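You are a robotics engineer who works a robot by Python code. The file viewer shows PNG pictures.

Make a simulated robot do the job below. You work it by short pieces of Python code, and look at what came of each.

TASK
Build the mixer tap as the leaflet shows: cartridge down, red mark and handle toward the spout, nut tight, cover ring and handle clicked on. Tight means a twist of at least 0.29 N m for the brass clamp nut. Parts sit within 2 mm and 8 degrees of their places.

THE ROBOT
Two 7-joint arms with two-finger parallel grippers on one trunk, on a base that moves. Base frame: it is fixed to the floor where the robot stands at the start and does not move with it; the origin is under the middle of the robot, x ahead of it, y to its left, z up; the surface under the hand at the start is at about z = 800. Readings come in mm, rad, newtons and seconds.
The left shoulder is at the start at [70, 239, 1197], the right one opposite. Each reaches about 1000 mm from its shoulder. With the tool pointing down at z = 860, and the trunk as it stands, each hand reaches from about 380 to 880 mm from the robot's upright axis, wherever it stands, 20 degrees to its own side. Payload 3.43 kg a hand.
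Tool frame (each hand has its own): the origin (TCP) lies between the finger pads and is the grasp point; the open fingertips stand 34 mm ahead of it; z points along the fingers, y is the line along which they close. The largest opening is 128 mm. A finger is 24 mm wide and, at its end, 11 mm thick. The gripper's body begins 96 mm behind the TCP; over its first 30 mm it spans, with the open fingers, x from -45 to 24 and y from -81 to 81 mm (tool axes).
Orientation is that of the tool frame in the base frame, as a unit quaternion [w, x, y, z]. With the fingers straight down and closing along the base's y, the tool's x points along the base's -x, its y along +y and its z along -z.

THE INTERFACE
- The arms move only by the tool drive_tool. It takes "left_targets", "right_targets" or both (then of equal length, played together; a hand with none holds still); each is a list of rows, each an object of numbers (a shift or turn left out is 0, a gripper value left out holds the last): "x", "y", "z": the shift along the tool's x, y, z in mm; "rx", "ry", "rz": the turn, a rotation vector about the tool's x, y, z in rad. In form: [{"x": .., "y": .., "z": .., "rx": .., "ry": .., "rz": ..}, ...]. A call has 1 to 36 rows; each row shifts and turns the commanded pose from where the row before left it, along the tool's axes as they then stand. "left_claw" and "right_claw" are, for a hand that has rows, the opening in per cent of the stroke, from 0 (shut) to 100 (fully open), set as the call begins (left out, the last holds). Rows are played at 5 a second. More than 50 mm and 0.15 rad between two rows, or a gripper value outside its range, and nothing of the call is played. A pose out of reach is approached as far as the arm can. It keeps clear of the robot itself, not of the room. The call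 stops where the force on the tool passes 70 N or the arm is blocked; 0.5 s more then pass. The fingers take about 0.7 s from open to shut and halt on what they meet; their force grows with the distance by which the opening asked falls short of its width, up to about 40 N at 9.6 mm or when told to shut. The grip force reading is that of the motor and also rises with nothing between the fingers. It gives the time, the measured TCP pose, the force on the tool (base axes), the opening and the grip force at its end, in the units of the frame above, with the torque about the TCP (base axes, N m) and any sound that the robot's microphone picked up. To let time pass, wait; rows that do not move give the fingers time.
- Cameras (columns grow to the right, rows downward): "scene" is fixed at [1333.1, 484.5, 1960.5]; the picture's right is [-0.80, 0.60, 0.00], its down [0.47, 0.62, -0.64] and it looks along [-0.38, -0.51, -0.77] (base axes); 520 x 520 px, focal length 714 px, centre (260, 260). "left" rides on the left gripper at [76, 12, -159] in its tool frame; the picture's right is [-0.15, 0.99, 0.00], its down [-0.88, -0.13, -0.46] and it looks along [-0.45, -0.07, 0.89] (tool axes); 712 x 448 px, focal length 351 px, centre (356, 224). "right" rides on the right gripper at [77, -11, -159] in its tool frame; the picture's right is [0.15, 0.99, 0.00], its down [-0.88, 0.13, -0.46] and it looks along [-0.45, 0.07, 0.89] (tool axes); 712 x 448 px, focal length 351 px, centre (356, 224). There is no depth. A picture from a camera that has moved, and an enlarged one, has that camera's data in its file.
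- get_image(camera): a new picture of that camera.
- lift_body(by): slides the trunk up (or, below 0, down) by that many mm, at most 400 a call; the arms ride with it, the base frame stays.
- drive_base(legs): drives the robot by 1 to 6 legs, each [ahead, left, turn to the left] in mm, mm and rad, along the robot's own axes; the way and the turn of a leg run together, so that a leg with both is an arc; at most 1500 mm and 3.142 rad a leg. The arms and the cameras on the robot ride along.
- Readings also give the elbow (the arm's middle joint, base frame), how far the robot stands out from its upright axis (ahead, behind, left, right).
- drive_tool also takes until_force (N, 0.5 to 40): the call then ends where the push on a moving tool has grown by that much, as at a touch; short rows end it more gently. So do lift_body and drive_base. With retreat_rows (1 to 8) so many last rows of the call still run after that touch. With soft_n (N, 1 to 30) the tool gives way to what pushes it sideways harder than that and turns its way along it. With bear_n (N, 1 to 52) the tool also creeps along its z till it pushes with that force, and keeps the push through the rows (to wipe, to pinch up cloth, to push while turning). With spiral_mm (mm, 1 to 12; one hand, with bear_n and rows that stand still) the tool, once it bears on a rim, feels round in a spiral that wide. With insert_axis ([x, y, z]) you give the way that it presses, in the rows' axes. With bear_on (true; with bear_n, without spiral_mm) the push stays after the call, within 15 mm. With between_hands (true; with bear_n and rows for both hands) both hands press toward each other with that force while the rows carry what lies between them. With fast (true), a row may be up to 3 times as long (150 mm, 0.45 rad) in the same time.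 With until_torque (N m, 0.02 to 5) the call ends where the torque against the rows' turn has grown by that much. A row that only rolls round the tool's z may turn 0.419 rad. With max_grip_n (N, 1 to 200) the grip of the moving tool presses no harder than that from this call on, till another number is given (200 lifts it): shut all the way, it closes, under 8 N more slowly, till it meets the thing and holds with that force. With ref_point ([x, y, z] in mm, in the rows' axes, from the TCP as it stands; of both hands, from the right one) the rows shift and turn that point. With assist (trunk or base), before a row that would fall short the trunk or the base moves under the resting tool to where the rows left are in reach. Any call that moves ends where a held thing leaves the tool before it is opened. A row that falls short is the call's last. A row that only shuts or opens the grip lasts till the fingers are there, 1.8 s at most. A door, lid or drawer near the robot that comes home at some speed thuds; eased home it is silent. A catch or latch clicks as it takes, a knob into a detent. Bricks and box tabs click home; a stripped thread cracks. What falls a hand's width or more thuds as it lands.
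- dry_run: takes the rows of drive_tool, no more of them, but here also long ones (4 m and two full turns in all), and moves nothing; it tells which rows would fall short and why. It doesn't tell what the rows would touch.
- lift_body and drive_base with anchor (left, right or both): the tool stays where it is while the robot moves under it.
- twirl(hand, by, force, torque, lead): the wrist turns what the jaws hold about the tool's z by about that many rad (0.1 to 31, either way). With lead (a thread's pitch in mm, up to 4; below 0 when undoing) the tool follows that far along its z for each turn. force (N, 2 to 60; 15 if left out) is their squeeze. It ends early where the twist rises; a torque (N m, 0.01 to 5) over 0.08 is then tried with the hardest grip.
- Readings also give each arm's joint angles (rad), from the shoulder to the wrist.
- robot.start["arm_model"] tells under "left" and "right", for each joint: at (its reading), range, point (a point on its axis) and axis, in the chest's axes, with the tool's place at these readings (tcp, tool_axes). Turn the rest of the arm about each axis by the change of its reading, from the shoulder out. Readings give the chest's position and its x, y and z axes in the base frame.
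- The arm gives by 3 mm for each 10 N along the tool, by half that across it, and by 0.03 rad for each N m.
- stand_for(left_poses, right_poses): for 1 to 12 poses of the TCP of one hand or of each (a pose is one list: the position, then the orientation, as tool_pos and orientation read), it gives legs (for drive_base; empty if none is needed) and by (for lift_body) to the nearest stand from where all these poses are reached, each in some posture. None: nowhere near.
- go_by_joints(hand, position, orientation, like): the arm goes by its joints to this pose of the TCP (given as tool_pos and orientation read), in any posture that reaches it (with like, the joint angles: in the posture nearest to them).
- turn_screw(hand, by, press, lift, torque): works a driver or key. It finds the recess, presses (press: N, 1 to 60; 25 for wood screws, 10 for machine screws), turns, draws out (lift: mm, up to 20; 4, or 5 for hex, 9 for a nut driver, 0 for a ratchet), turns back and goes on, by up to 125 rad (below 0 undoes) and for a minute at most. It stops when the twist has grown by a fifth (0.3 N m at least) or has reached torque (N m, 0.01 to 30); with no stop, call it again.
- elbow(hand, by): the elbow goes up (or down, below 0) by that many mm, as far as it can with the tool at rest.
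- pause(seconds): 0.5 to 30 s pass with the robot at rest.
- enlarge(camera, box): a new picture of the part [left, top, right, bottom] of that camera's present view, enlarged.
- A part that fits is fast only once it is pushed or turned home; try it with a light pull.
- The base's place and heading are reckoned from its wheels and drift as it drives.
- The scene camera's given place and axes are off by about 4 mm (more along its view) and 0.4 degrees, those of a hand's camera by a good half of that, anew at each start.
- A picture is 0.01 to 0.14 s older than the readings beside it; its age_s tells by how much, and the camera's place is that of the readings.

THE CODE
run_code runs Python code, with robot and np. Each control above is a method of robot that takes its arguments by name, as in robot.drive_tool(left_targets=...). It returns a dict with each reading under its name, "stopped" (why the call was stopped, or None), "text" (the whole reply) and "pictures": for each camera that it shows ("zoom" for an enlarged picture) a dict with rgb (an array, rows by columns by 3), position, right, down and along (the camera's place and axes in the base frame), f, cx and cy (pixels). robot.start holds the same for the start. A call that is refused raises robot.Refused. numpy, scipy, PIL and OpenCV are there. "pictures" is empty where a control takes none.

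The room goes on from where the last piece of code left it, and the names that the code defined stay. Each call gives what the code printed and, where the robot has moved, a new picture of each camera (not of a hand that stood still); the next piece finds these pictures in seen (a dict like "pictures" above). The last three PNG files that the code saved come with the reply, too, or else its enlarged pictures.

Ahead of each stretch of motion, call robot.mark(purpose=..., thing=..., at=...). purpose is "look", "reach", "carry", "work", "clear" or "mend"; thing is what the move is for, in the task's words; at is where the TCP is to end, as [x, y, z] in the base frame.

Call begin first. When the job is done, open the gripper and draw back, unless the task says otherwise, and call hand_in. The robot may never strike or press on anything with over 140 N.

Request:
begin()

```text
The code runs in /workdir/runs/start0.
clock: 0.0
left_tool_pos: [715.2, 114.8, 1162.5]
left_orientation: [0.0, -0.001, 1.0, 0.001]
left_ft_force: [-0.2, -0.2, -0.9]
left_wrist_torque: [-0.01, 0.02, -0.01]
left_finger_gap: 128.1
left_grasp_force: 0.0
left_joint angles: [1.885, 0.311, -1.578, 1.127, -1.337, 1.775, -2.302]
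left_elbow: [466.8, 341.0, 1325.2]
right_tool_pos: [458.4, -356.2, 1130.9]
right_orientation: [0.0, 0.0, 1.0, 0.001]
right_ft_force: [0.9, -0.2, 0.7]
right_wrist_torque: [0.0, 0.01, -0.04]
right_finger_gap: 128.0
right_grasp_force: 0.0
right_joint angles: [-0.346, 2.279, 0.452, 2.128, -0.986, 1.246, -2.396]
right_elbow: [195.6, -556.2, 1460.1]
trunk travel left (down, up): [-677.0, 263.0]
robot x, y, heading: [0.6, -0.1, 0.001]
stands out: [770.0, 299.0, 412.0, 645.0]
chest position: [4.4, -1.5, 1195.4]
chest axes: [[1.0, 0.0, -0.004], [0.0, 1.0, 0.001], [0.004, -0.001, 1.0]]
at 0 s; pictures: scene, right, left
```

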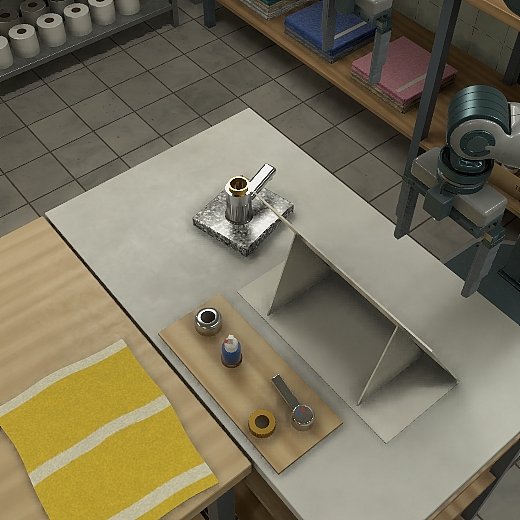

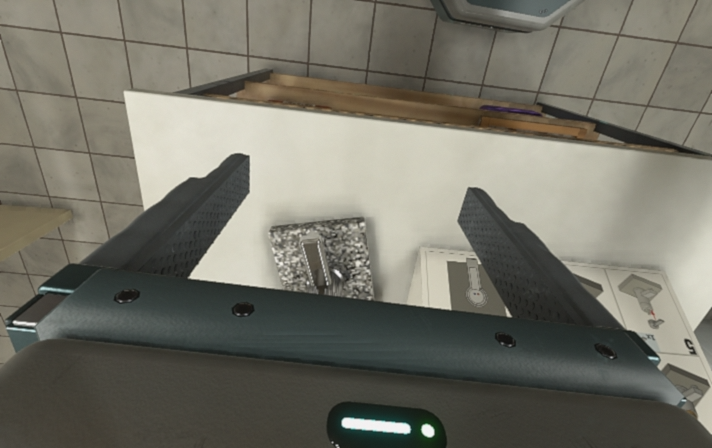

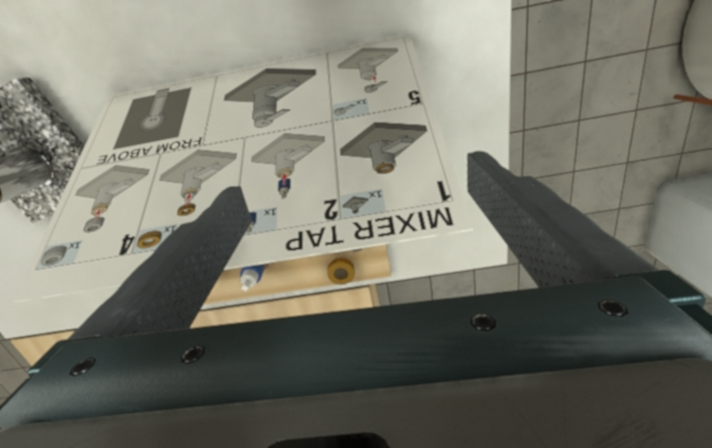

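```python
from PIL import Image
import json
print(robot.start.keys())
print(robot.start["arm_model"])
def save(p,name,rot=0):
    im=Image.fromarray(p['rgb'])
    if rot: im=im.rotate(rot,expand=True)
    im.save(name)
z=robot.enlarge(camera='left',box=[20,20,480,300]); p=z['pictures']['zoom']; print(p['rgb'].shape); save(p,'a.png',180)
z=robot.enlarge(camera='scene',box=[150,280,350,480]); p=z['pictures']['zoom']; print(p['rgb'].shape); save(p,'b.png')
z=robot.enlarge(camera='scene',box=[185,150,305,270]); p=z['pictures']['zoom']; print(p['rgb'].shape); save(p,'c.png')
print({k:v for k,v in p.items() if k!='rgb'})
```

```text
dict_keys(['stopped', 'text', 'clock', 'left_tool_pos', 'left_orientation', 'left_ft_force', 'left_wrist_torque', 'left_finger_gap', 'left_grasp_force', 'left_joint angles', 'left_elbow', 'right_tool_pos', 'right_orientation', 'right_ft_force', 'right_wrist_torque', 'right_finger_gap', 'right_grasp_force', 'right_joint angles', 'right_elbow', 'trunk travel left (down, up)', 'robot x, y, heading', 'stands out', 'chest position', 'chest axes', 'pictures', 'arm_model'])
{'left': {'at': [1.88565, 0.31102, -1.57865, 1.12696, -1.33727, 1.77552, -2.30157], 'range': [[-1.15192, 2.96706], [-0.40143, 2.56563], [-2.56563, 2.56563], [0.03491, 2.51327], [-2.86234, 2.86234], [-2.00713, 2.00713], [-3.00197, 3.00197]], 'point': [[65.3, 164.5, 0.5], [65.3, 240.7, 0.4], [181.4, 280.0, 38.7], [462.1, 340.9, 131.0], [555.0, 284.8, 161.0], [704.4, 118.2, 208.8], [704.8, 118.1, 153.8]], 'axis': [[0.0, -1.0, 0.001], [-0.3134, 0.001, 0.9496], [-0.904, -0.3064, -0.2981], [0.3111, 0.0065, -0.9504], [-0.6529, 0.7281, -0.2088], [0.7438, 0.6684, 0.0046], [-0.0072, 0.0012, 1.0]], 'slides': [False, False, False, False, False, False, False], 'tcp': [706.1, 117.9, -27.2], 'tool_axes':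 [[-1.0, -0.0013, -0.0072], [-0.0012, 1.0, -0.0012], [0.0072, -0.0012, -1.0]]}, 'right': {'at': [-0.34523, 2.2801, 0.45274, 2.12773, -0.98663, 1.24564, -2.39634], 'range': [[-1.15192, 2.96706], [-0.40143, 2.56563], [-2.56563, 2.56563], [0.03491, 2.51327], [-2.86234, 2.86234], [-2.00713, 2.00713], [-3.00197, 3.00197]], 'point': [[65.3, -162.1, 0.8], [65.3, -238.2, 0.9], [93.3, -335.6, 79.8], [189.9, -553.7, 264.5], [287.7, -500.6, 247.8], [447.6, -353.5, 175.7], [447.9, -353.5, 120.7]], 'axis': [[0.0, -1.0, 0.001], [-0.9423, 0.0003, 0.3347], [0.218, -0.7582, 0.6145], [-0.1838, 0.5865, 0.7888], [0.6984, 0.6427, -0.3151], [-0.6784, 0.7347, -0.0051], [0.0068, -0.0006, -1.0]], 'slides': [False, False, False, False, False, False, False], 'tcp': [449.2, -353.6, -60.3], 'tool_axes': [[-1.0, -0.0002, -0.0068], [-0.0002, 1.0, -0.0006], [0.0068, -0.0006, -1.0]]}}
(448, 712, 3)
(520, 520, 3)
(520, 520, 3)
{'position': array([1333.1,  484.5, 1960.5]), 'right': array([-0.7976,  0.6032,  0.    ]), 'down': array([ 0.4657,  0.6157, -0.6357]), 'along': array([-0.3835, -0.507 , -0.772 ]), 'f': 3095.5, 'cx': 325.0, 'cy': 476.7, 'age_s': 0.123}
at 0 s; pictures: a.png, b.png, c.png
```

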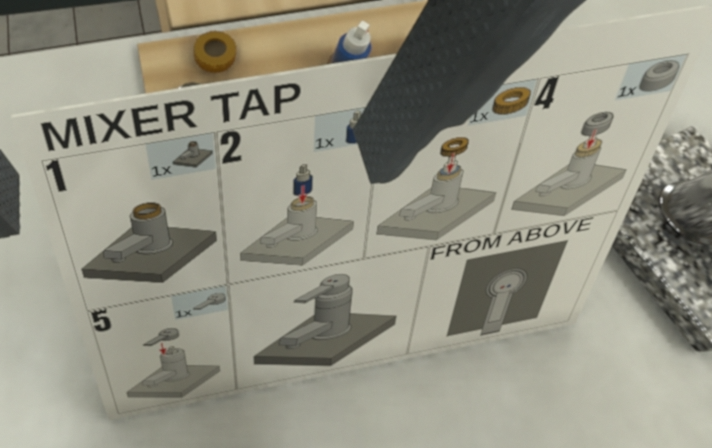

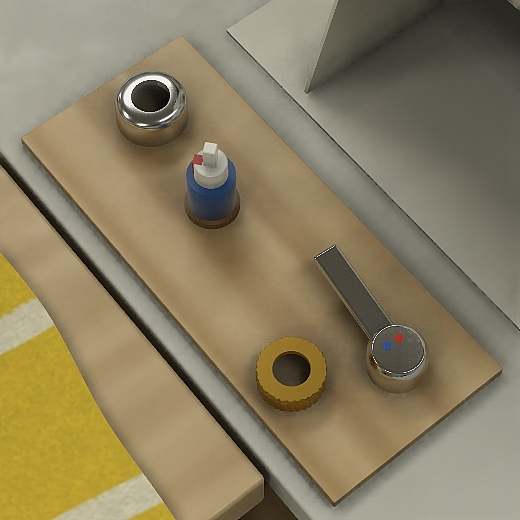

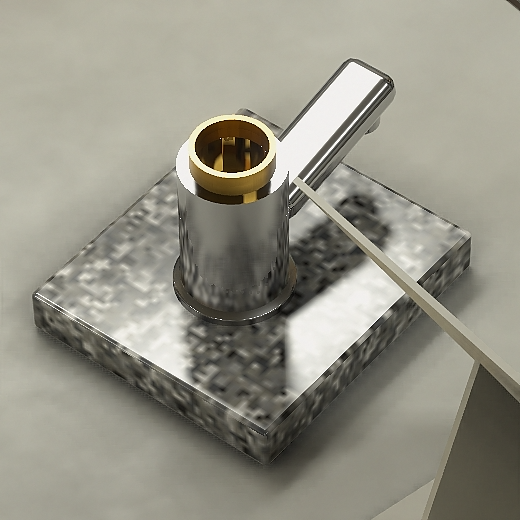

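```python
Z={}
def zoom(cam,box,name,rot=0):
    p=robot.enlarge(camera=cam,box=box)['pictures']['zoom']; Z[name]=p; save(p,name+'.png',rot); return p
zoom('scene',[205,325,257,377],'cart0')
zoom('scene',[212,165,264,217],'body0')
zoom('scene',[183,295,235,347],'ring0')
```

```text
at 0 s; pictures: cart0.png, body0.png, ring0.png
```

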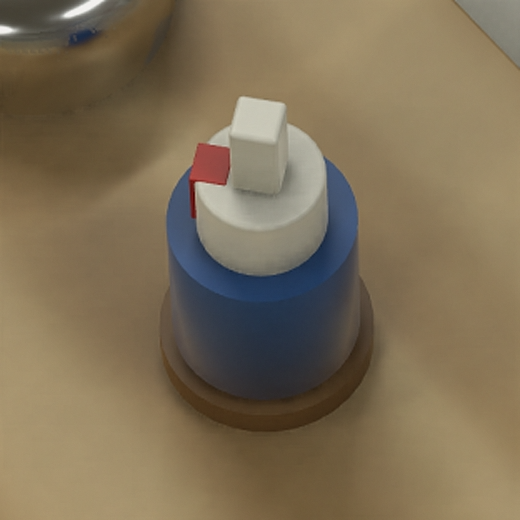

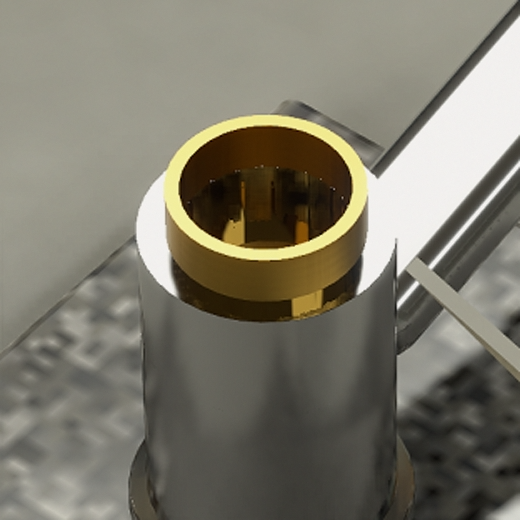

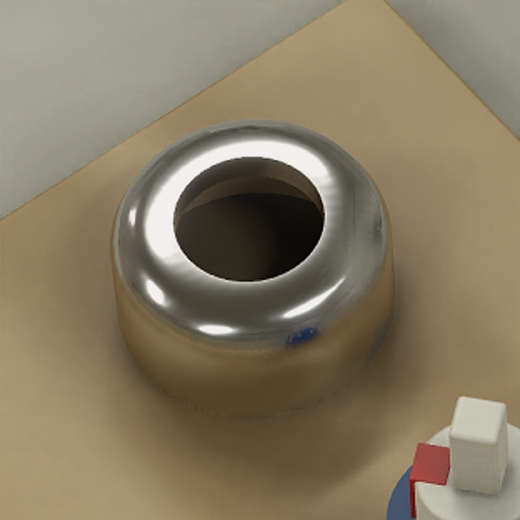

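```python
zoom('scene',[236,397,288,449],'nut0')
zoom('scene',[258,367,328,437],'han0')
zoom('scene',[220,180,480,440],'leaf0')
```

```text
at 0 s; pictures: nut0.png, han0.png, leaf0.png
```

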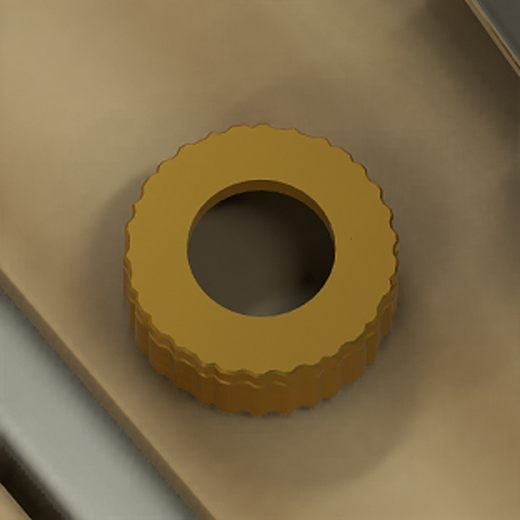

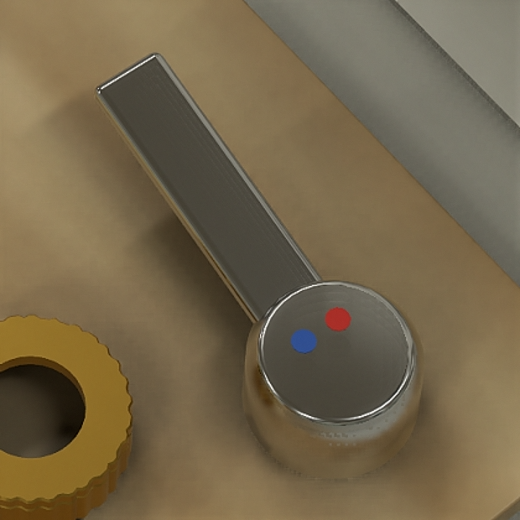

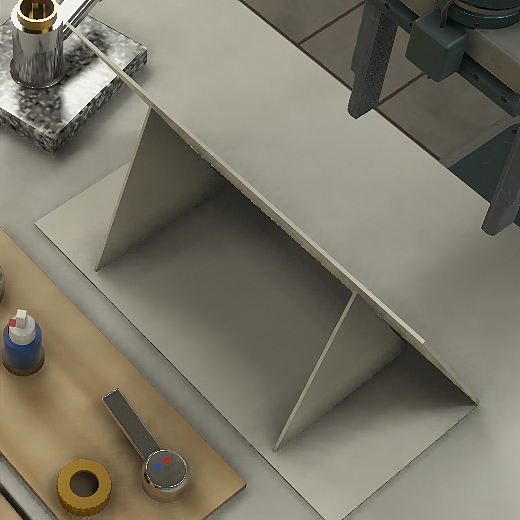

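```python
zoom('left',[220,110,410,230],'l1',180)
zoom('left',[90,40,410,180],'l2',180)
zoom('right',[250,205,410,305],'r1',0)
```

```text
at 0 s; pictures: l1.png, l2.png, r1.png
```

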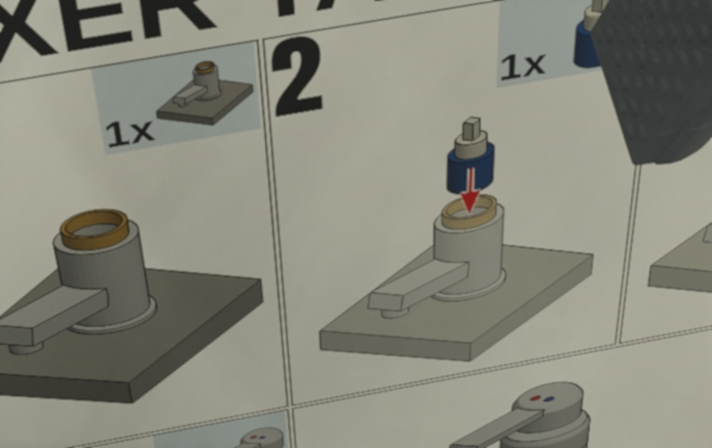

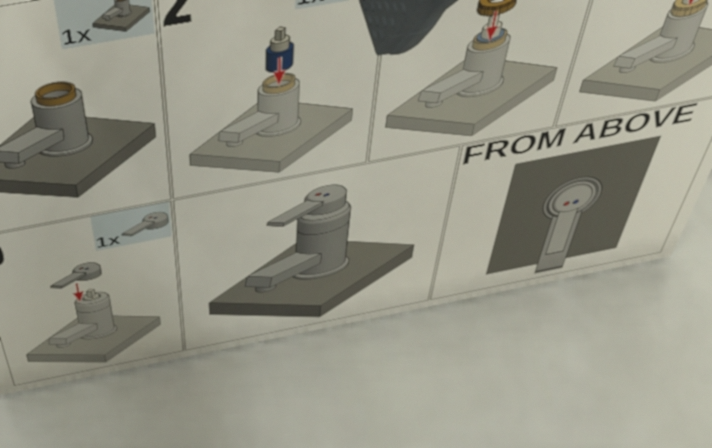

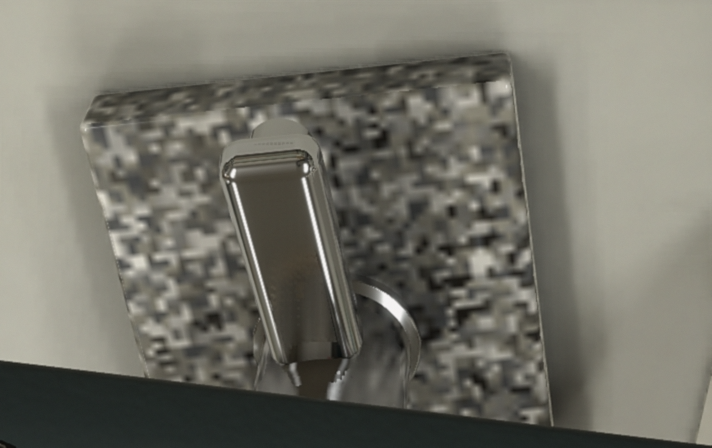

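```python
from scipy.spatial.transform import Rotation as Rot
np.set_printoptions(precision=2,suppress=True)
def ray(p,u,v):
    d=p['along']+p['right']*(u-p['cx'])/p['f']+p['down']*(v-p['cy'])/p['f']
    return np.array(p['position'],float),d/np.linalg.norm(d)
def onz(p,u,v,z):
    o,d=ray(p,u,v); return o+d*(z-o[2])/d[2]
def proj(p,X):
    X=np.asarray(X,float)-p['position']; w=X@p['along']
    return np.stack([p['cx']+p['f']*(X@p['right'])/w,p['cy']+p['f']*(X@p['down'])/w],-1)
def tri(*obs):
    A=np.zeros((3,3));b=np.zeros(3)
    for p,u,v in obs:
        o,d=ray(p,u,v);M=np.eye(3)-np.outer(d,d);A+=M;b+=M@o
    X=np.linalg.solve(A,b)
    return X,[round(float(np.linalg.norm(np.cross(X-ray(p,u,v)[0],ray(p,u,v)[1]))),2) for p,u,v in obs]
S0=robot.start['pictures']
for k in S0: print(k,{a:b for a,b in S0[k].items() if a!='rgb'})
c=zoom('scene',[185,150,305,270],'c'); b=zoom('scene',[150,280,350,480],'b'); a=zoom('left',[20,20,480,300],'a',180)
print('slab corner near +y',tri((c,470,233),(Z['r1'],511,82)))
print('slab corner near -y',tri((c,244,109),(Z['r1'],82,128)))
print('spout tip',tri((c,371,70),(Z['r1'],268,168)))
print('nut',tri((Z['nut0'],262,248),(a,712-215,448-48)))
print('cart tip',tri((Z['cart0'],259,118),(a,712-363,448-25)))
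for n,(u,v) in dict(t1=(22,141),t2=(182,37),t3=(501,371),t4=(335,501)).items(): print(n,onz(b,u,v,808))
L=Z['leaf0']
for n,(u,v) in dict(b1=(35,222),b2=(478,404),b3=(332,524)).items(): print(n,onz(L,u,v,802))
print('leaf top +y',tri((L,424,341),(S0['left'],471,229)))
print('leaf top -y',tri((c,297,181),(S0['left'],15,301)))
print(onz(Z['ring0'],249,218,835), onz(Z['han0'],337,351,835))
```

```text
scene {'position': array([1333.1,  484.5, 1960.5]), 'right': array([-0.8,  0.6,  0. ]), 'down': array([ 0.47,  0.62, -0.64]), 'along': array([-0.38, -0.51, -0.77]), 'f': 714.3, 'cx': 260.0, 'cy': 260.0, 'age_s': 0.123}
right {'position': array([ 382.5, -368. , 1290.5]), 'right': array([-0.15,  0.99,  0.  ]), 'down': array([0.88, 0.13, 0.45]), 'along': array([ 0.45,  0.07, -0.89]), 'f': 350.7, 'cx': 356.0, 'cy': 224.0, 'age_s': 0.016}
left {'position': array([ 638.8,  126.6, 1322.6]), 'right': array([0.15, 0.99, 0.  ]), 'down': array([ 0.88, -0.13,  0.46]), 'along': array([ 0.45, -0.07, -0.89]), 'f': 350.7, 'cx': 356.0, 'cy': 224.0, 'age_s': 0.046}
slab corner near +y (array([ 615.69, -328.33,  835.19]), [9.52, 9.52])
slab corner near -y (array([ 654.91, -468.34,  833.5 ]), [9.93, 9.93])
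spout tip (array([ 624.23, -400.82,  895.31]), [9.54, 9.54])
nut (array([984.8 ,  41.94, 827.25]), [9.43, 9.43])
cart tip (array([ 949.36, -100.47,  885.92]), [8.87, 8.87])
t1 [1028.17 -242.65  808.  ]
t2 [ 878.51 -249.79  808.  ]
t3 [868.26 111.2  808.  ]
t4 [1014.33  115.51  808.  ]
b1 [ 843.14 -238.89  802.  ]
b2 [640.87 176.89 802.  ]
b3 [830.07 182.16 802.  ]
leaf top +y (array([ 789.36,  194.15, 1068.62]), [7.32, 7.32])
leaf top -y (array([ 805.46, -230.33, 1061.89]), [5.66, 5.66])
[ 938.62 -202.44  835.  ] [922.95  66.82 835.  ]
at 0 s; pictures: c.png, b.png, a.png
```

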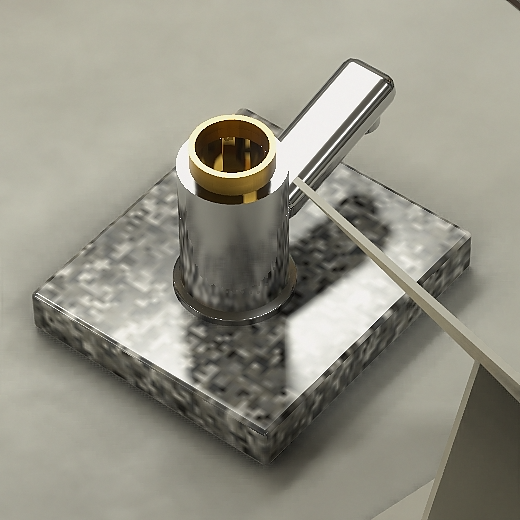

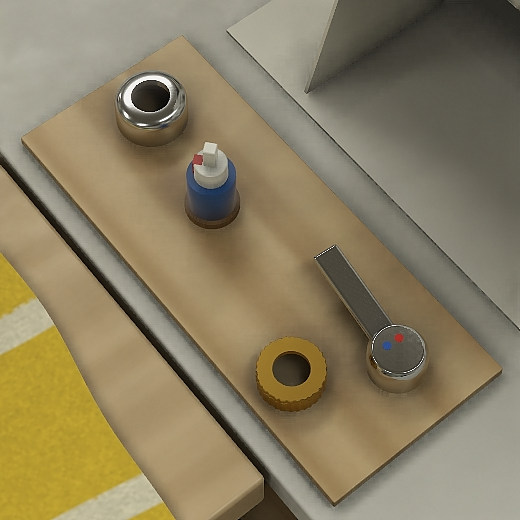

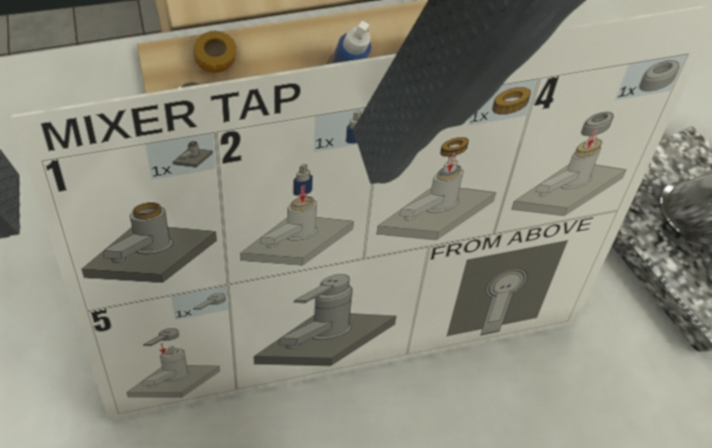

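```python
R0=S0['right'];L0=S0['left'];C0=S0['scene']
print('table corner',onz(R0,124,91,800),onz(R0,711,156,800),onz(R0,141,210,800))
print('scene table',onz(C0,249,108,800),onz(C0,45,214,800),onz(C0,519,330,800))
for z in (0,100,200,300,400): print('base front',z,onz(R0,530,31,z),onz(R0,445,22,z),'shelf',onz(R0,272,72,z),onz(R0,540,104,z))
print('left edge',onz(L0,510,10,800),onz(L0,508,262,800))
zoom('right',[330,0,712,200],'r2')
zoom('scene',[300,0,520,330],'s2')
zoom('scene',[390,220,520,350],'s3')
```

```text
table corner [ 481.03 -661.76  800.  ] [447.47 154.85 800.  ] [ 655.22 -661.7   800.  ]
scene table [ 475.9  -695.29  800.  ] [1057.81 -671.47  800.  ] [460.86 167.43 800.  ]
base front 0 [260.2  181.49   0.  ] [276.22 -96.29   0.  ] shelf [ 505.32 -636.71    0.  ] [470.12 299.79   0.  ]
base front 100 [269.67 138.91 100.  ] [ 284.45 -117.35  100.  ] shelf [ 495.8  -615.88  100.  ] [463.33 248.05 100.  ]
base front 200 [279.15  96.33 200.  ] [ 292.69 -138.4   200.  ] shelf [ 486.29 -595.06  200.  ] [456.54 196.3  200.  ]
base front 300 [288.63  53.75 300.  ] [ 300.92 -159.46  300.  ] shelf [ 476.77 -574.24  300.  ] [449.75 144.55 300.  ]
base front 400 [298.11  11.17 400.  ] [ 309.16 -180.51  400.  ] shelf [ 467.25 -553.42  400.  ] [442.96  92.81 400.  ]
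left edge [628.89 327.34 800.  ] [1018.08  343.99  800.  ]
at 0 s; pictures: r2.png, s2.png, s3.png
```

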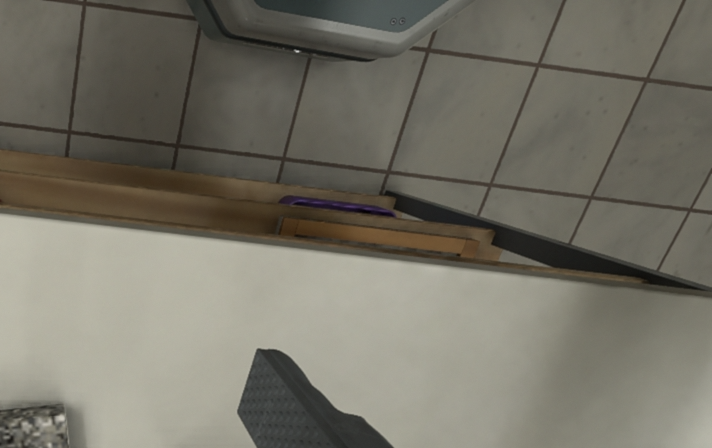

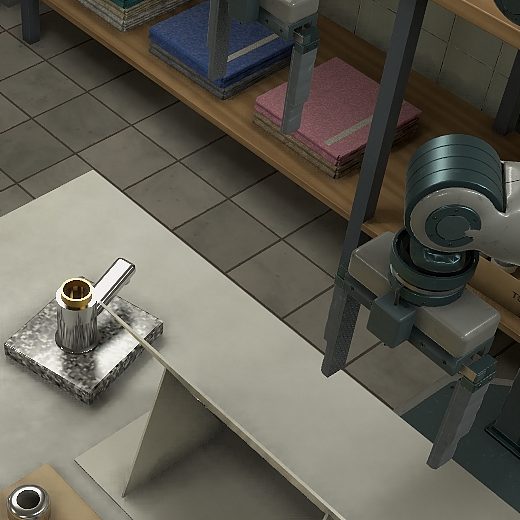

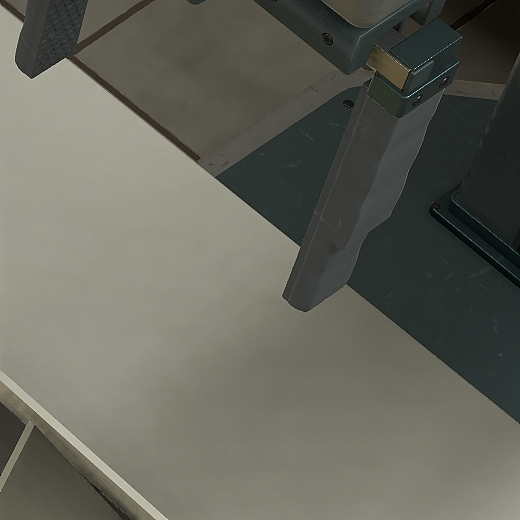

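```python
for z in (150,200,250,300):
    print(z,[onz(Z['r2'],u,v,z)[:2] for u,v in [(188,0),(205,38),(222,37),(375,60),(402,55),(470,0)]])
    print('  ',[onz(Z['s3'],u,v,z)[:2] for u,v in [(198,160),(330,75),(365,68),(503,84)]])
def Rdown(yaw):  # yaw in deg: 0 = tool x along -x base
    return Rot.from_euler('z',yaw,degrees=True)*Rot.from_quat([0,1,0,0])
def q_of(R):
    x,y,z,w=R.as_quat(); return [w,x,y,z]
def R_of(q): return Rot.from_quat([q[1],q[2],q[3],q[0]])
def pose(p,yaw): return [float(a) for a in list(p)+q_of(Rdown(yaw))]
P=[pose([950,-92,880],45),pose([980,50,845],0),pose([935,-190,850],0),pose([918,78,850],0),pose([725,-375,940],0),pose([980,50,1130],0)]
print(robot.stand_for(right_poses=P)['text'])
print(robot.stand_for(right_poses=P[:5])['text'])
print(robot.stand_for(left_poses=P[:5])['text'])
```

```text
150 [array([ 243.2 , -180.19]), array([ 286.8 , -142.92]), array([ 281.73, -117.86]), array([276.73, 122.07]), array([264.23, 160.35]), array([181.64, 231.92])]
   [array([ -36.31, -349.06]), array([-192.58, -347.03]), array([-222.03, -334.59]), array([-300.81, -252.61])]
200 [array([ 249.31, -188.42]), array([ 290.99, -152.79]), array([ 286.15, -128.83]), array([281.36, 100.59]), array([269.42, 137.19]), array([190.45, 205.62])]
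   [array([   1.51, -326.04]), array([-150.45, -324.06]), array([-179.08, -311.96]), array([-255.68, -232.25])]
250 [array([ 255.41, -196.66]), array([ 295.19, -162.66]), array([ 290.57, -139.79]), array([286. ,  79.1]), array([274.6 , 114.03]), array([199.26, 179.32])]
   [array([  39.33, -303.02]), array([-108.31, -301.1 ]), array([-136.13, -289.34]), array([-210.56, -211.89])]
300 [array([ 261.52, -204.89]), array([ 299.38, -172.53]), array([ 294.98, -150.76]), array([290.64,  57.62]), array([279.79,  90.86]), array([208.06, 153.02])]
   [array([  77.15, -280.  ]), array([ -66.18, -278.14]), array([ -93.19, -266.72]), array([-165.44, -191.54])]
legs: [[150.0, 75.0, 0.0], [0.0, 0.0, 1.047]]
by: 0.0
legs: [[150.0, 0.0, 0.0], [0.0, 0.0, 1.047]]
by: 0.0
legs: [[150.0, 0.0, 0.0], [0.0, 0.0, -1.047]]
by: 0.0
at 0 s; pictures: scene
```

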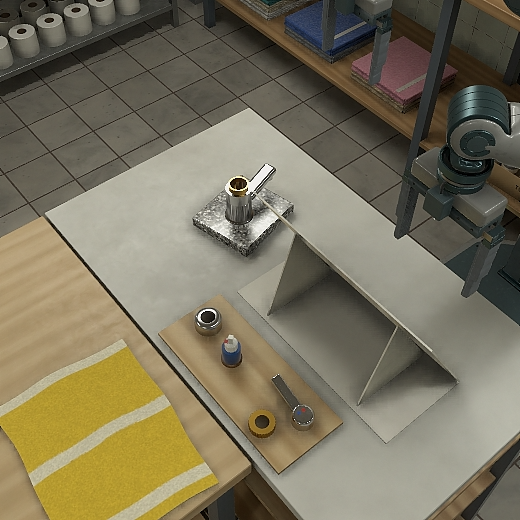

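```python
print('shelf post',onz(C0,208,27,0),onz(C0,176,22,0))
AM=robot.start['arm_model']
def fk(hand,q):
    m=AM[hand];R=np.eye(3);t=np.zeros(3);pts=[];axs=[]
    for i in range(7):
        a=np.array(m['axis'][i]);a=a/np.linalg.norm(a);p=np.array(m['point'][i])
        pts.append(R@p+t);axs.append(R@a)
        Ri=Rot.from_rotvec(a*(q[i]-m['at'][i])).as_matrix()
        t=t+R@(p-Ri@p);R=R@Ri
    return R@np.array(m['tcp'])+t,R@np.array(m['tool_axes']).T,np.array(pts),np.array(axs)
def ik(hand,q,p,Rm,n=60):
    q=np.array(q,float);rg=np.array(AM[hand]['range'])
    for _ in range(n):
        t,R,pts,axs=fk(hand,q)
        e=np.r_[(p-t)/300,Rot.from_matrix(Rm@R.T).as_rotvec()]
        if np.linalg.norm(e)<1e-4:break
        J=np.vstack([np.cross(axs,t-pts).T/300,axs.T])
        dq=J.T@np.linalg.solve(J@J.T+1e-4*np.eye(6),e)
        dq*=min(1,0.15/np.abs(dq).max())
        q=np.clip(q+dq,rg[:,0],rg[:,1])
    return q,np.linalg.norm(e)
LA=np.array([787,198,1068.]);LB=np.array([804,-228,1065.])
def segd(a,b,c,d):
    s=np.linspace(0,1,60)[:,None];A=a+(b-a)*s;B=c+(d-c)*s
    return np.sqrt(((A[:,None]-B[None])**2).sum(-1)).min()
def simulate(hand,bx,by,th,lift,way,q=None):
    Rc=Rot.from_euler('z',th,degrees=True).as_matrix();tc=np.array([bx,by,1195.4+lift])+Rc@[4,-1.5,0]
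    q=np.array(AM[hand]['at']) if q is None else np.array(q)
    t,R,_,_=fk(hand,q);p0=Rc@t+tc;Rw=Rc@R;y0=np.degrees(np.arctan2(-Rw[1,0],-Rw[0,0]))
    print('start',p0,y0)
    for n,p,y in way:
        for s in np.linspace(0,1,15)[1:]:
            pp=p0+(np.array(p)-p0)*s;yy=y0+(y-y0)*s
            q,e=ik(hand,q,Rc.T@(pp-tc),Rc.T@Rdown(yy).as_matrix())
        p0=np.array(p,float);y0=y
        t,R,pts,_=fk(hand,q);W=(Rc@pts.T).T+tc
        print(f'{n:8s}',q,'err %.3f'%e,'elb',W[3].round(),'clear fore %.0f'%segd(W[3],W[5],LA,LB),'hand %.0f'%segd(W[5],p0,LA,LB))
way=[('up',[950,-92,1130],43),('cart',[950,-92,890],43),('up',[950,-92,1130],43),('tapup',[725,-375,1130],-78),('tap',[725,-375,950],-78),('tapup',[725,-375,1130],-78),('up',[980,50,1130],0),('nut',[980,50,845],0),('han',[918,78,850],0),('ring',[935,-190,850],0)]
for lift in (0,100):
  simulate('left',150,0,-47,lift,way)
  simulate('right',150,0,47,lift,way)
zoom('left',[500,0,712,300],'lside')
```

```text
shelf post [ -324.3  -2125.67     0.  ] [ -223.82 -2256.06     0.  ]
start [ 719.42 -439.95 1168.2 ] -46.92551552859256
up       [ 1.97  1.05 -1.73  1.37 -1.42  1.8  -1.25] err 0.000 elb [ 785.  192. 1285.] clear fore 217 hand 164
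cart     [ 1.61  1.1  -1.83  1.46 -1.53  1.35 -1.22] err 0.000 elb [ 793.  199. 1197.] clear fore 119 hand 151
up       [ 1.97  1.05 -1.73  1.37 -1.42  1.8  -1.25] err 0.000 elb [ 785.  192. 1285.] clear fore 217 hand 164
tapup    [ 1.84  0.49 -1.57  1.42 -1.35  1.74 -2.74] err 0.000 elb [ 758.  -44. 1302.] clear fore 239 hand 179
tap      [ 1.61  0.53 -1.66  1.52 -1.53  1.5  -2.69] err 0.000 elb [ 773.  -41. 1208.] clear fore 142 hand 167
tapup    [ 1.84  0.49 -1.57  1.42 -1.35  1.74 -2.74] err 0.000 elb [ 758.  -44. 1303.] clear fore 239 hand 179
up       [ 1.99  1.28 -1.66  1.38 -1.51  1.9  -2.22] err 0.000 elb [ 762.  283. 1255.] clear fore 207 hand 197
nut      [ 1.54  1.32 -1.86  1.44 -1.54  1.26 -2.21] err 0.000 elb [ 764.  289. 1183.] clear fore 95 hand 187
han      [ 1.56  1.46 -1.86  1.7  -1.61  1.27 -2.08] err 0.000 elb [ 734.  344. 1186.] clear fore 79 hand 126
ring     [ 1.53  0.88 -1.82  1.31 -1.52  1.29 -1.89] err 0.000 elb [ 801.  107. 1177.] clear fore 95 hand 132
start [ 718.79   89.27 1135.1 ] 47.011459155749826
up       [-0.28  1.92  0.32  1.52 -1.23  1.62 -3.  ] err 0.007 elb [ 713. -332. 1340.] clear fore 285 hand 164
cart     [-0.71  1.83  0.27  1.61 -1.37  1.12 -2.96] err 0.000 elb [ 743. -319. 1267.] clear fore 133 hand 151
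up       [-0.29  1.91  0.34  1.52 -1.24  1.63 -3.  ] err 0.003 elb [ 714. -333. 1336.] clear fore 282 hand 164
tapup    [-1.15  0.99  2.09  1.99 -1.37  2.01 -1.08] err 0.517 elb [ 512. -513. 1125.] clear fore 361 hand 179
tap      [-1.13  0.79  1.48  2.12 -1.72  1.92 -1.21] err 0.000 elb [ 440. -519. 1074.] clear fore 206 hand 167
tapup    [-1.15  0.99  2.09  1.99 -1.37  2.01 -1.08] err 0.517 elb [ 512. -513. 1125.] clear fore 361 hand 179
up       [-1.15  2.05  1.38  1.3  -1.44  1.81 -2.12] err 0.000 elb [ 782. -211. 1283.] clear fore 219 hand 197
nut      [-1.15  2.23  0.42  1.36 -1.04  0.89 -2.22] err 0.006 elb [ 792. -149. 1281.] clear fore 145 hand 187
han      [-1.06  2.27  0.35  1.58 -1.13  0.8  -2.  ] err 0.000 elb [ 786. -139. 1309.] clear fore 117 hand 126
ring     [-0.24  1.81 -0.38  1.62 -1.32  0.95 -2.37] err 0.000 elb [ 714. -362. 1275.] clear fore 102 hand 132
start [ 719.42 -439.95 1268.2 ] -46.92551552859256
up       [ 1.81  1.1  -1.75  1.46 -1.47  1.63 -1.22] err 0.000 elb [ 789.  205. 1344.] clear fore 276 hand 164
cart     [ 1.44  1.04 -1.85  1.37 -1.56  1.18 -1.24] err 0.000 elb [ 795.  179. 1255.] clear fore 145 hand 151
up       [ 1.81  1.1  -1.75  1.46 -1.47  1.63 -1.22] err 0.000 elb [ 789.  205. 1344.] clear fore 276 hand 164
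tapup    [ 1.73  0.52 -1.64  1.51 -1.43  1.59 -2.7 ] err 0.000 elb [ 769.  -40. 1355.] clear fore 290 hand 179
tap      [ 1.49  0.51 -1.74  1.48 -1.62  1.36 -2.7 ] err 0.000 elb [ 769.  -48. 1259.] clear fore 163 hand 167
tapup    [ 1.73  0.52 -1.64  1.51 -1.43  1.59 -2.7 ] err 0.000 elb [ 769.  -40. 1355.] clear fore 290 hand 179
up       [ 1.83  1.34 -1.71  1.47 -1.53  1.69 -2.2 ] err 0.000 elb [ 757.  301. 1324.] clear fore 270 hand 197
nut      [ 1.36  1.23 -1.9   1.32 -1.5   1.04 -2.24] err 0.000 elb [ 773.  259. 1249.] clear fore 131 hand 187
han      [ 1.37  1.37 -1.93  1.59 -1.63  1.03 -2.08] err 0.000 elb [ 750.  313. 1262.] clear fore 106 hand 126
ring     [ 1.38  0.81 -1.86  1.19 -1.53  1.13 -1.94] err 0.000 elb [ 795.   83. 1228.] clear fore 112 hand 132
start [ 718.79   89.27 1235.1 ] 47.011459155749826
up       [-0.33  1.89  0.16  1.61 -1.27  1.39 -2.99] err 0.000 elb [ 720. -334. 1418.] clear fore 326 hand 164
cart     [-1.06  1.94  0.3   1.52 -1.28  0.82 -2.99] err 0.000 elb [ 769. -270. 1350.] clear fore 155 hand 151
up       [-0.33  1.88  0.17  1.61 -1.27  1.39 -2.99] err 0.000 elb [ 720. -335. 1416.] clear fore 325 hand 164
tapup    [ 0.63  2.49 -1.33  2.1  -1.07  0.91 -1.43] err 0.000 elb [ 456. -443. 1559.] clear fore 344 hand 179
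tap      [ 0.56  2.16 -1.62  2.07 -1.44  0.52 -1.14] err 0.000 elb [ 568. -451. 1476.] clear fore 206 hand 167
tapup    [ 0.63  2.49 -1.33  2.1  -1.06  0.91 -1.43] err 0.000 elb [ 456. -442. 1559.] clear fore 344 hand 179
up       [-0.79  2.21  0.41  1.39 -1.02  1.23 -2.23] err 0.000 elb [ 761. -188. 1464.] clear fore 349 hand 197
nut      [-1.15  2.49  0.02  1.26 -0.36  0.55 -2.64] err 0.385 elb [ 783.  -52. 1407.] clear fore 217 hand 196
han      [-1.15  2.57 -0.    1.48 -0.45  0.42 -2.45] err 0.217 elb [ 776.  -22. 1414.] clear fore 151 hand 134
ring     [-0.99  2.07 -0.23  1.51 -0.73  0.44 -2.71] err 0.000 elb [ 774. -240. 1379.] clear fore 126 hand 132
at 0 s; pictures: lside.png
```

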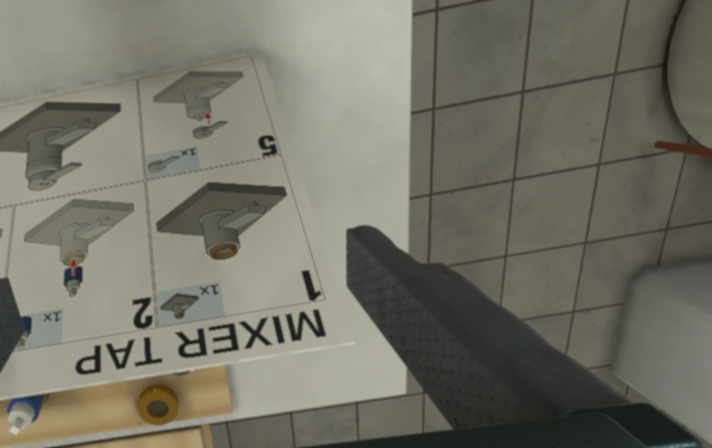

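```python
def show(r,h='left'):
    R=R_of(r[h+'_orientation']).as_matrix()
    print('t',r['clock'],'stop',r['stopped'],'pos',r[h+'_tool_pos'],'yaw %.2f'%np.degrees(np.arctan2(-R[1,0],-R[0,0])),'zaxis(mrad)',R[:2,2]*1000,'F',r[h+'_ft_force'],'T',r[h+'_wrist_torque'],'gap',r[h+'_finger_gap'],'grip',r[h+'_grasp_force'])
th=-np.radians(45)
A=np.array([[np.sin(th)/th,-(1-np.cos(th))/th],[(1-np.cos(th))/th,np.sin(th)/th]])
al=np.linalg.solve(A,[135,-10]);print(al)
robot.mark(purpose='reach',thing='cartridge',at=[950,-92,895])
r=robot.lift_body(by=110);print(r['text'])
r=robot.drive_base(legs=[[float(al[0]),float(al[1]),float(th)]]);print(r['text'])
```

```text
[131.92  43.53]
clock: 2.0
left_tool_pos: [715.9, 114.5, 1272.0]
left_orientation: [-0.001, -0.001, 1.0, 0.001]
left_ft_force: [-0.2, 0.4, -0.1]
left_wrist_torque: [-0.01, -0.01, 0.05]
left_finger_gap: 128.1
left_grasp_force: 0.1
left_joint angles: [1.887, 0.311, -1.58, 1.127, -1.337, 1.777, -2.302]
left_elbow: [468.1, 341.5, 1438.0]
right_tool_pos: [458.9, -356.4, 1240.9]
right_orientation: [-0.001, 0.0, 1.0, 0.001]
right_ft_force: [0.8, -0.6, 1.1]
right_wrist_torque: [-0.02, 0.03, 0.01]
right_finger_gap: 128.0
right_grasp_force: 0.0
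right_joint angles: [-0.346, 2.281, 0.45, 2.128, -0.984, 1.244, -2.398]
right_elbow: [194.6, -554.9, 1570.4]
trunk travel left (down, up): [-787.0, 153.0]
robot x, y, heading: [0.6, -0.1, 0.001]
stands out: [771.0, 299.0, 412.0, 645.0]
chest position: [4.5, -1.3, 1306.4]
chest axes: [[1.0, 0.0, -0.0043], [0.0, 1.0, 0.0011], [0.0043, -0.0011, 1.0]]
clock: 4.7
left_tool_pos: [722.4, -425.8, 1273.3]
left_orientation: [0.0, 0.377, 0.926, 0.002]
left_ft_force: [-0.1, -0.3, 0.0]
left_wrist_torque: [0.0, 0.0, 0.02]
left_finger_gap: 128.1
left_grasp_force: 0.0
left_joint angles: [1.887, 0.311, -1.58, 1.127, -1.337, 1.777, -2.302]
left_elbow: [703.4, -93.7, 1434.6]
right_tool_pos: [209.3, -584.3, 1242.8]
right_orientation: [-0.001, 0.379, 0.926, 0.001]
right_ft_force: [0.0, 0.9, 0.7]
right_wrist_torque: [-0.01, 0.0, 0.01]
right_finger_gap: 128.0
right_grasp_force: 0.1
right_joint angles: [-0.344, 2.281, 0.45, 2.128, -0.984, 1.244, -2.398]
right_elbow: [-118.8, -541.6, 1569.1]
trunk travel left (down, up): [-787.0, 153.0]
robot x, y, heading: [130.5, -9.6, -0.774]
stands out: [770.0, 299.0, 413.0, 644.0]
chest position: [132.9, -12.9, 1305.7]
chest axes: [[0.7147, -0.6995, -0.0036], [0.6995, 0.7147, 0.0007], [0.0021, -0.003, 1.0]]
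at 5 s; pictures: scene, right, left
```

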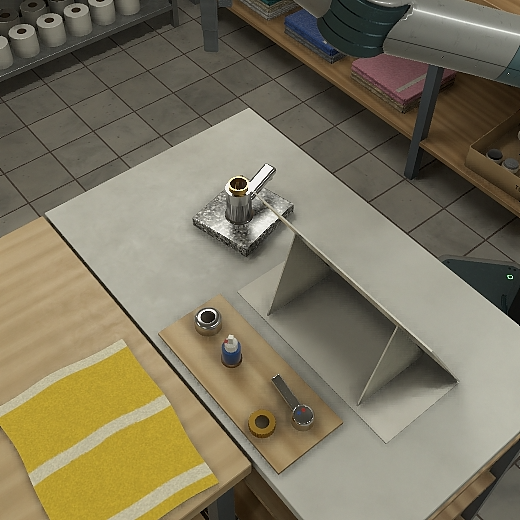

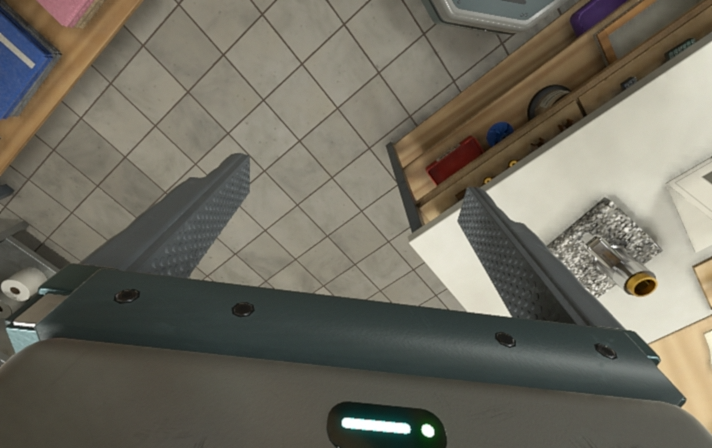

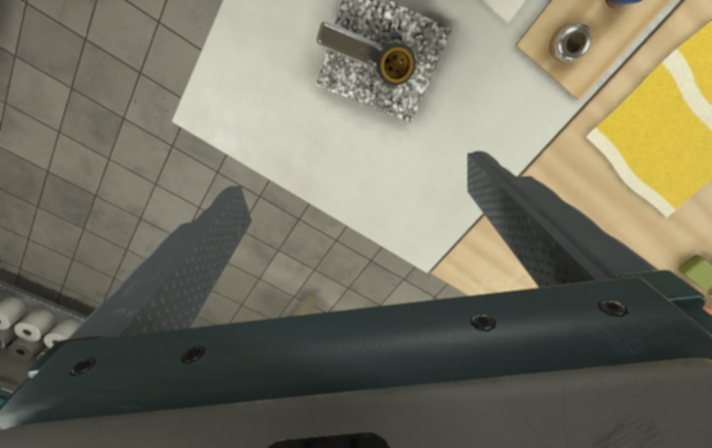

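```python
S1=dict(seen); r1=r
zoom('left',[280,0,480,126],'tapL1')
zoom('left',[357,40,437,90],'tapL1z')
zoom('right',[530,190,712,304],'tapR1')
```

```text
at 5 s; pictures: tapL1.png, tapL1z.png, tapR1.png
```

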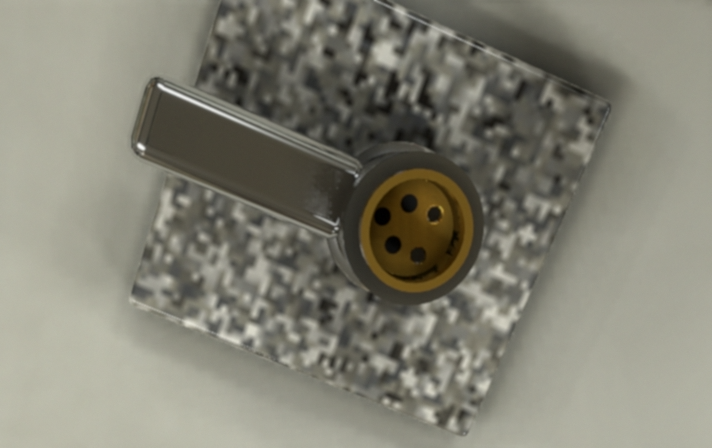

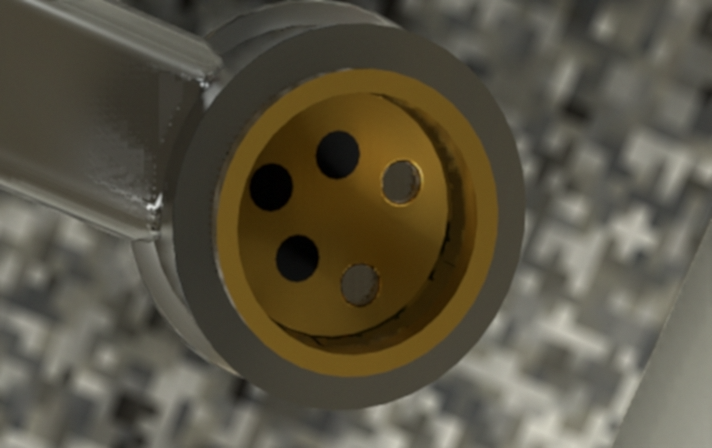

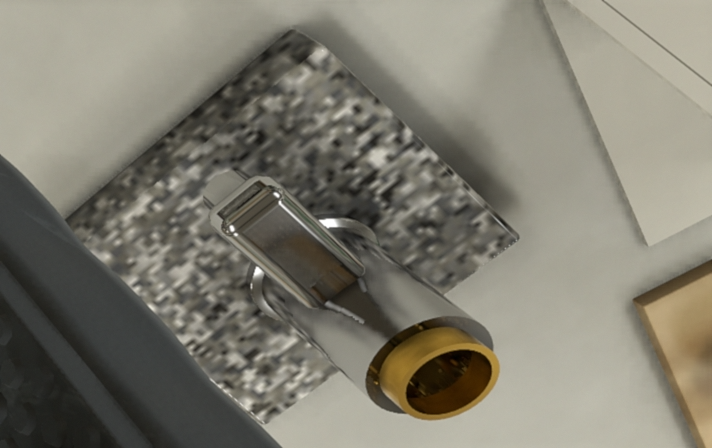

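```python
tl,tz,tr=Z['tapL1'],Z['tapL1z'],Z['tapR1']
print('collar LR',tri((tz,358,222),(tr,449,380)))
print('collar LS',tri((tz,358,222),(Z['body0'],266,187)))
print('slab far+y',tri((tl,611,104),(tr,519,236)),tri((tl,611,104),(c,266,433)))
print('tray corner',tri((S1['left'],517,46),(tr,635,302)),tri((S1['left'],517,46),(b,182,37)))
print('table corner',tri((S1['left'],172,122),(S1['right'],410,243)),tri((S1['left'],172,122),(C0,249,108)))
def ang(a,b_): d=b_-a; return np.degrees(np.arctan2(d[1],d[0])),np.linalg.norm(d)
zs=822
s1,s2,s3=onz(tl,611,104,zs),onz(tl,466,436,zs),onz(tl,130,301,zs)
print(s1,s2,s3,ang(s1,s2),ang(s2,s3))
k=[onz(c,u,v,zs) for u,v in [(266,433),(33,294),(244,109),(470,233)]]
print(k,[ang(k[i],k[(i+1)%4]) for i in range(4)])
print('spout',ang(onz(tl,358,163,895),onz(tl,160,78,895)),ang(onz(tl,333,236,895),onz(tl,138,156,895)))
print('holes',ang(onz(tz,401,182,875),onz(tz,360,285,875)))
ca=Z['cart0']
st=[onz(ca,u,v,885) for u,v in [(241,96),(288,102),(278,141),(231,134)]]
print(st,[ang(st[i],st[(i+1)%4]) for i in range(4)])
print('mark',ang(onz(ca,227,184,870),onz(ca,190,179,870)),ang(onz(ca,198,143,870),onz(ca,190,179,870)),ang(onz(ca,261,174,870),onz(ca,194,161,870)))
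zoom('left',[480,0,680,126],'trayL1')
zoom('scene',[218,330,246,358],'cart0z')
```

```text
collar LR (array([ 735.4 , -351.22,  915.5 ]), [2.26, 2.26])
collar LS (array([ 738.56, -356.26,  950.48]), [9.94, 9.94])
slab far+y (array([ 780.65, -261.05,  820.39]), [3.06, 3.06]) (array([ 782.36, -271.05,  856.97]), [11.0, 11.0])
tray corner (array([ 885.66, -210.26,  796.19]), [3.32, 3.32]) (array([ 881.05, -223.89,  836.03]), [11.63, 11.63])
table corner (array([ 491.71, -655.38,  802.14]), [0.09, 0.09]) (array([ 511.86, -635.2 ,  854.87]), [6.24, 6.24])
[ 779.49 -258.38  822.  ] [ 822.16 -400.9   822.  ] [ 659.79 -448.41  822.  ] (np.float64(-73.33170611681138), np.float64(148.771128723626)) (np.float64(-163.68993599153154), np.float64(169.18395165832212))
[array([ 773.76, -302.11,  822.  ]), array([ 812.66, -445.92,  822.  ]), array([ 649.91, -489.61,  822.  ]), array([ 611.6 , -346.91,  822.  ])] [(np.float64(-74.86104575289558), np.float64(148.97546100039463)), (np.float64(-164.9730840229061), np.float64(168.51678366466982)), (np.float64(105.02900717922248), np.float64(147.755754179796)), (np.float64(15.442217391738987), np.float64(168.23528404450164))]
spout (np.float64(-163.47065401431155), np.float64(80.22168911214327)) (np.float64(-163.13928650128432), np.float64(80.53359649878232))
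holes (np.float64(-73.5371388523258), np.float64(16.418880052628776))
[array([ 947.79, -116.88,  885.  ]), array([ 941.81, -110.74,  885.  ]), array([ 948.09, -105.08,  885.  ]), array([ 953.93, -111.36,  885.  ])] [(np.float64(134.2778603316827), np.float64(8.567069124722428)), (np.float64(42.040522556722614), np.float64(8.461030364256139)), (np.float64(-47.0845278698975), np.float64(8.572187692668209)), (np.float64(-138.03337312424273), np.float64(8.257486180859086))]
mark (np.float64(-46.132276612143286), np.float64(6.793215237413957)) (np.float64(44.03556231017442), np.float64(7.80588812645801)) (np.float64(-49.95427975956756), np.float64(12.500886993583961))
at 5 s; pictures: trayL1.png, cart0z.png
```

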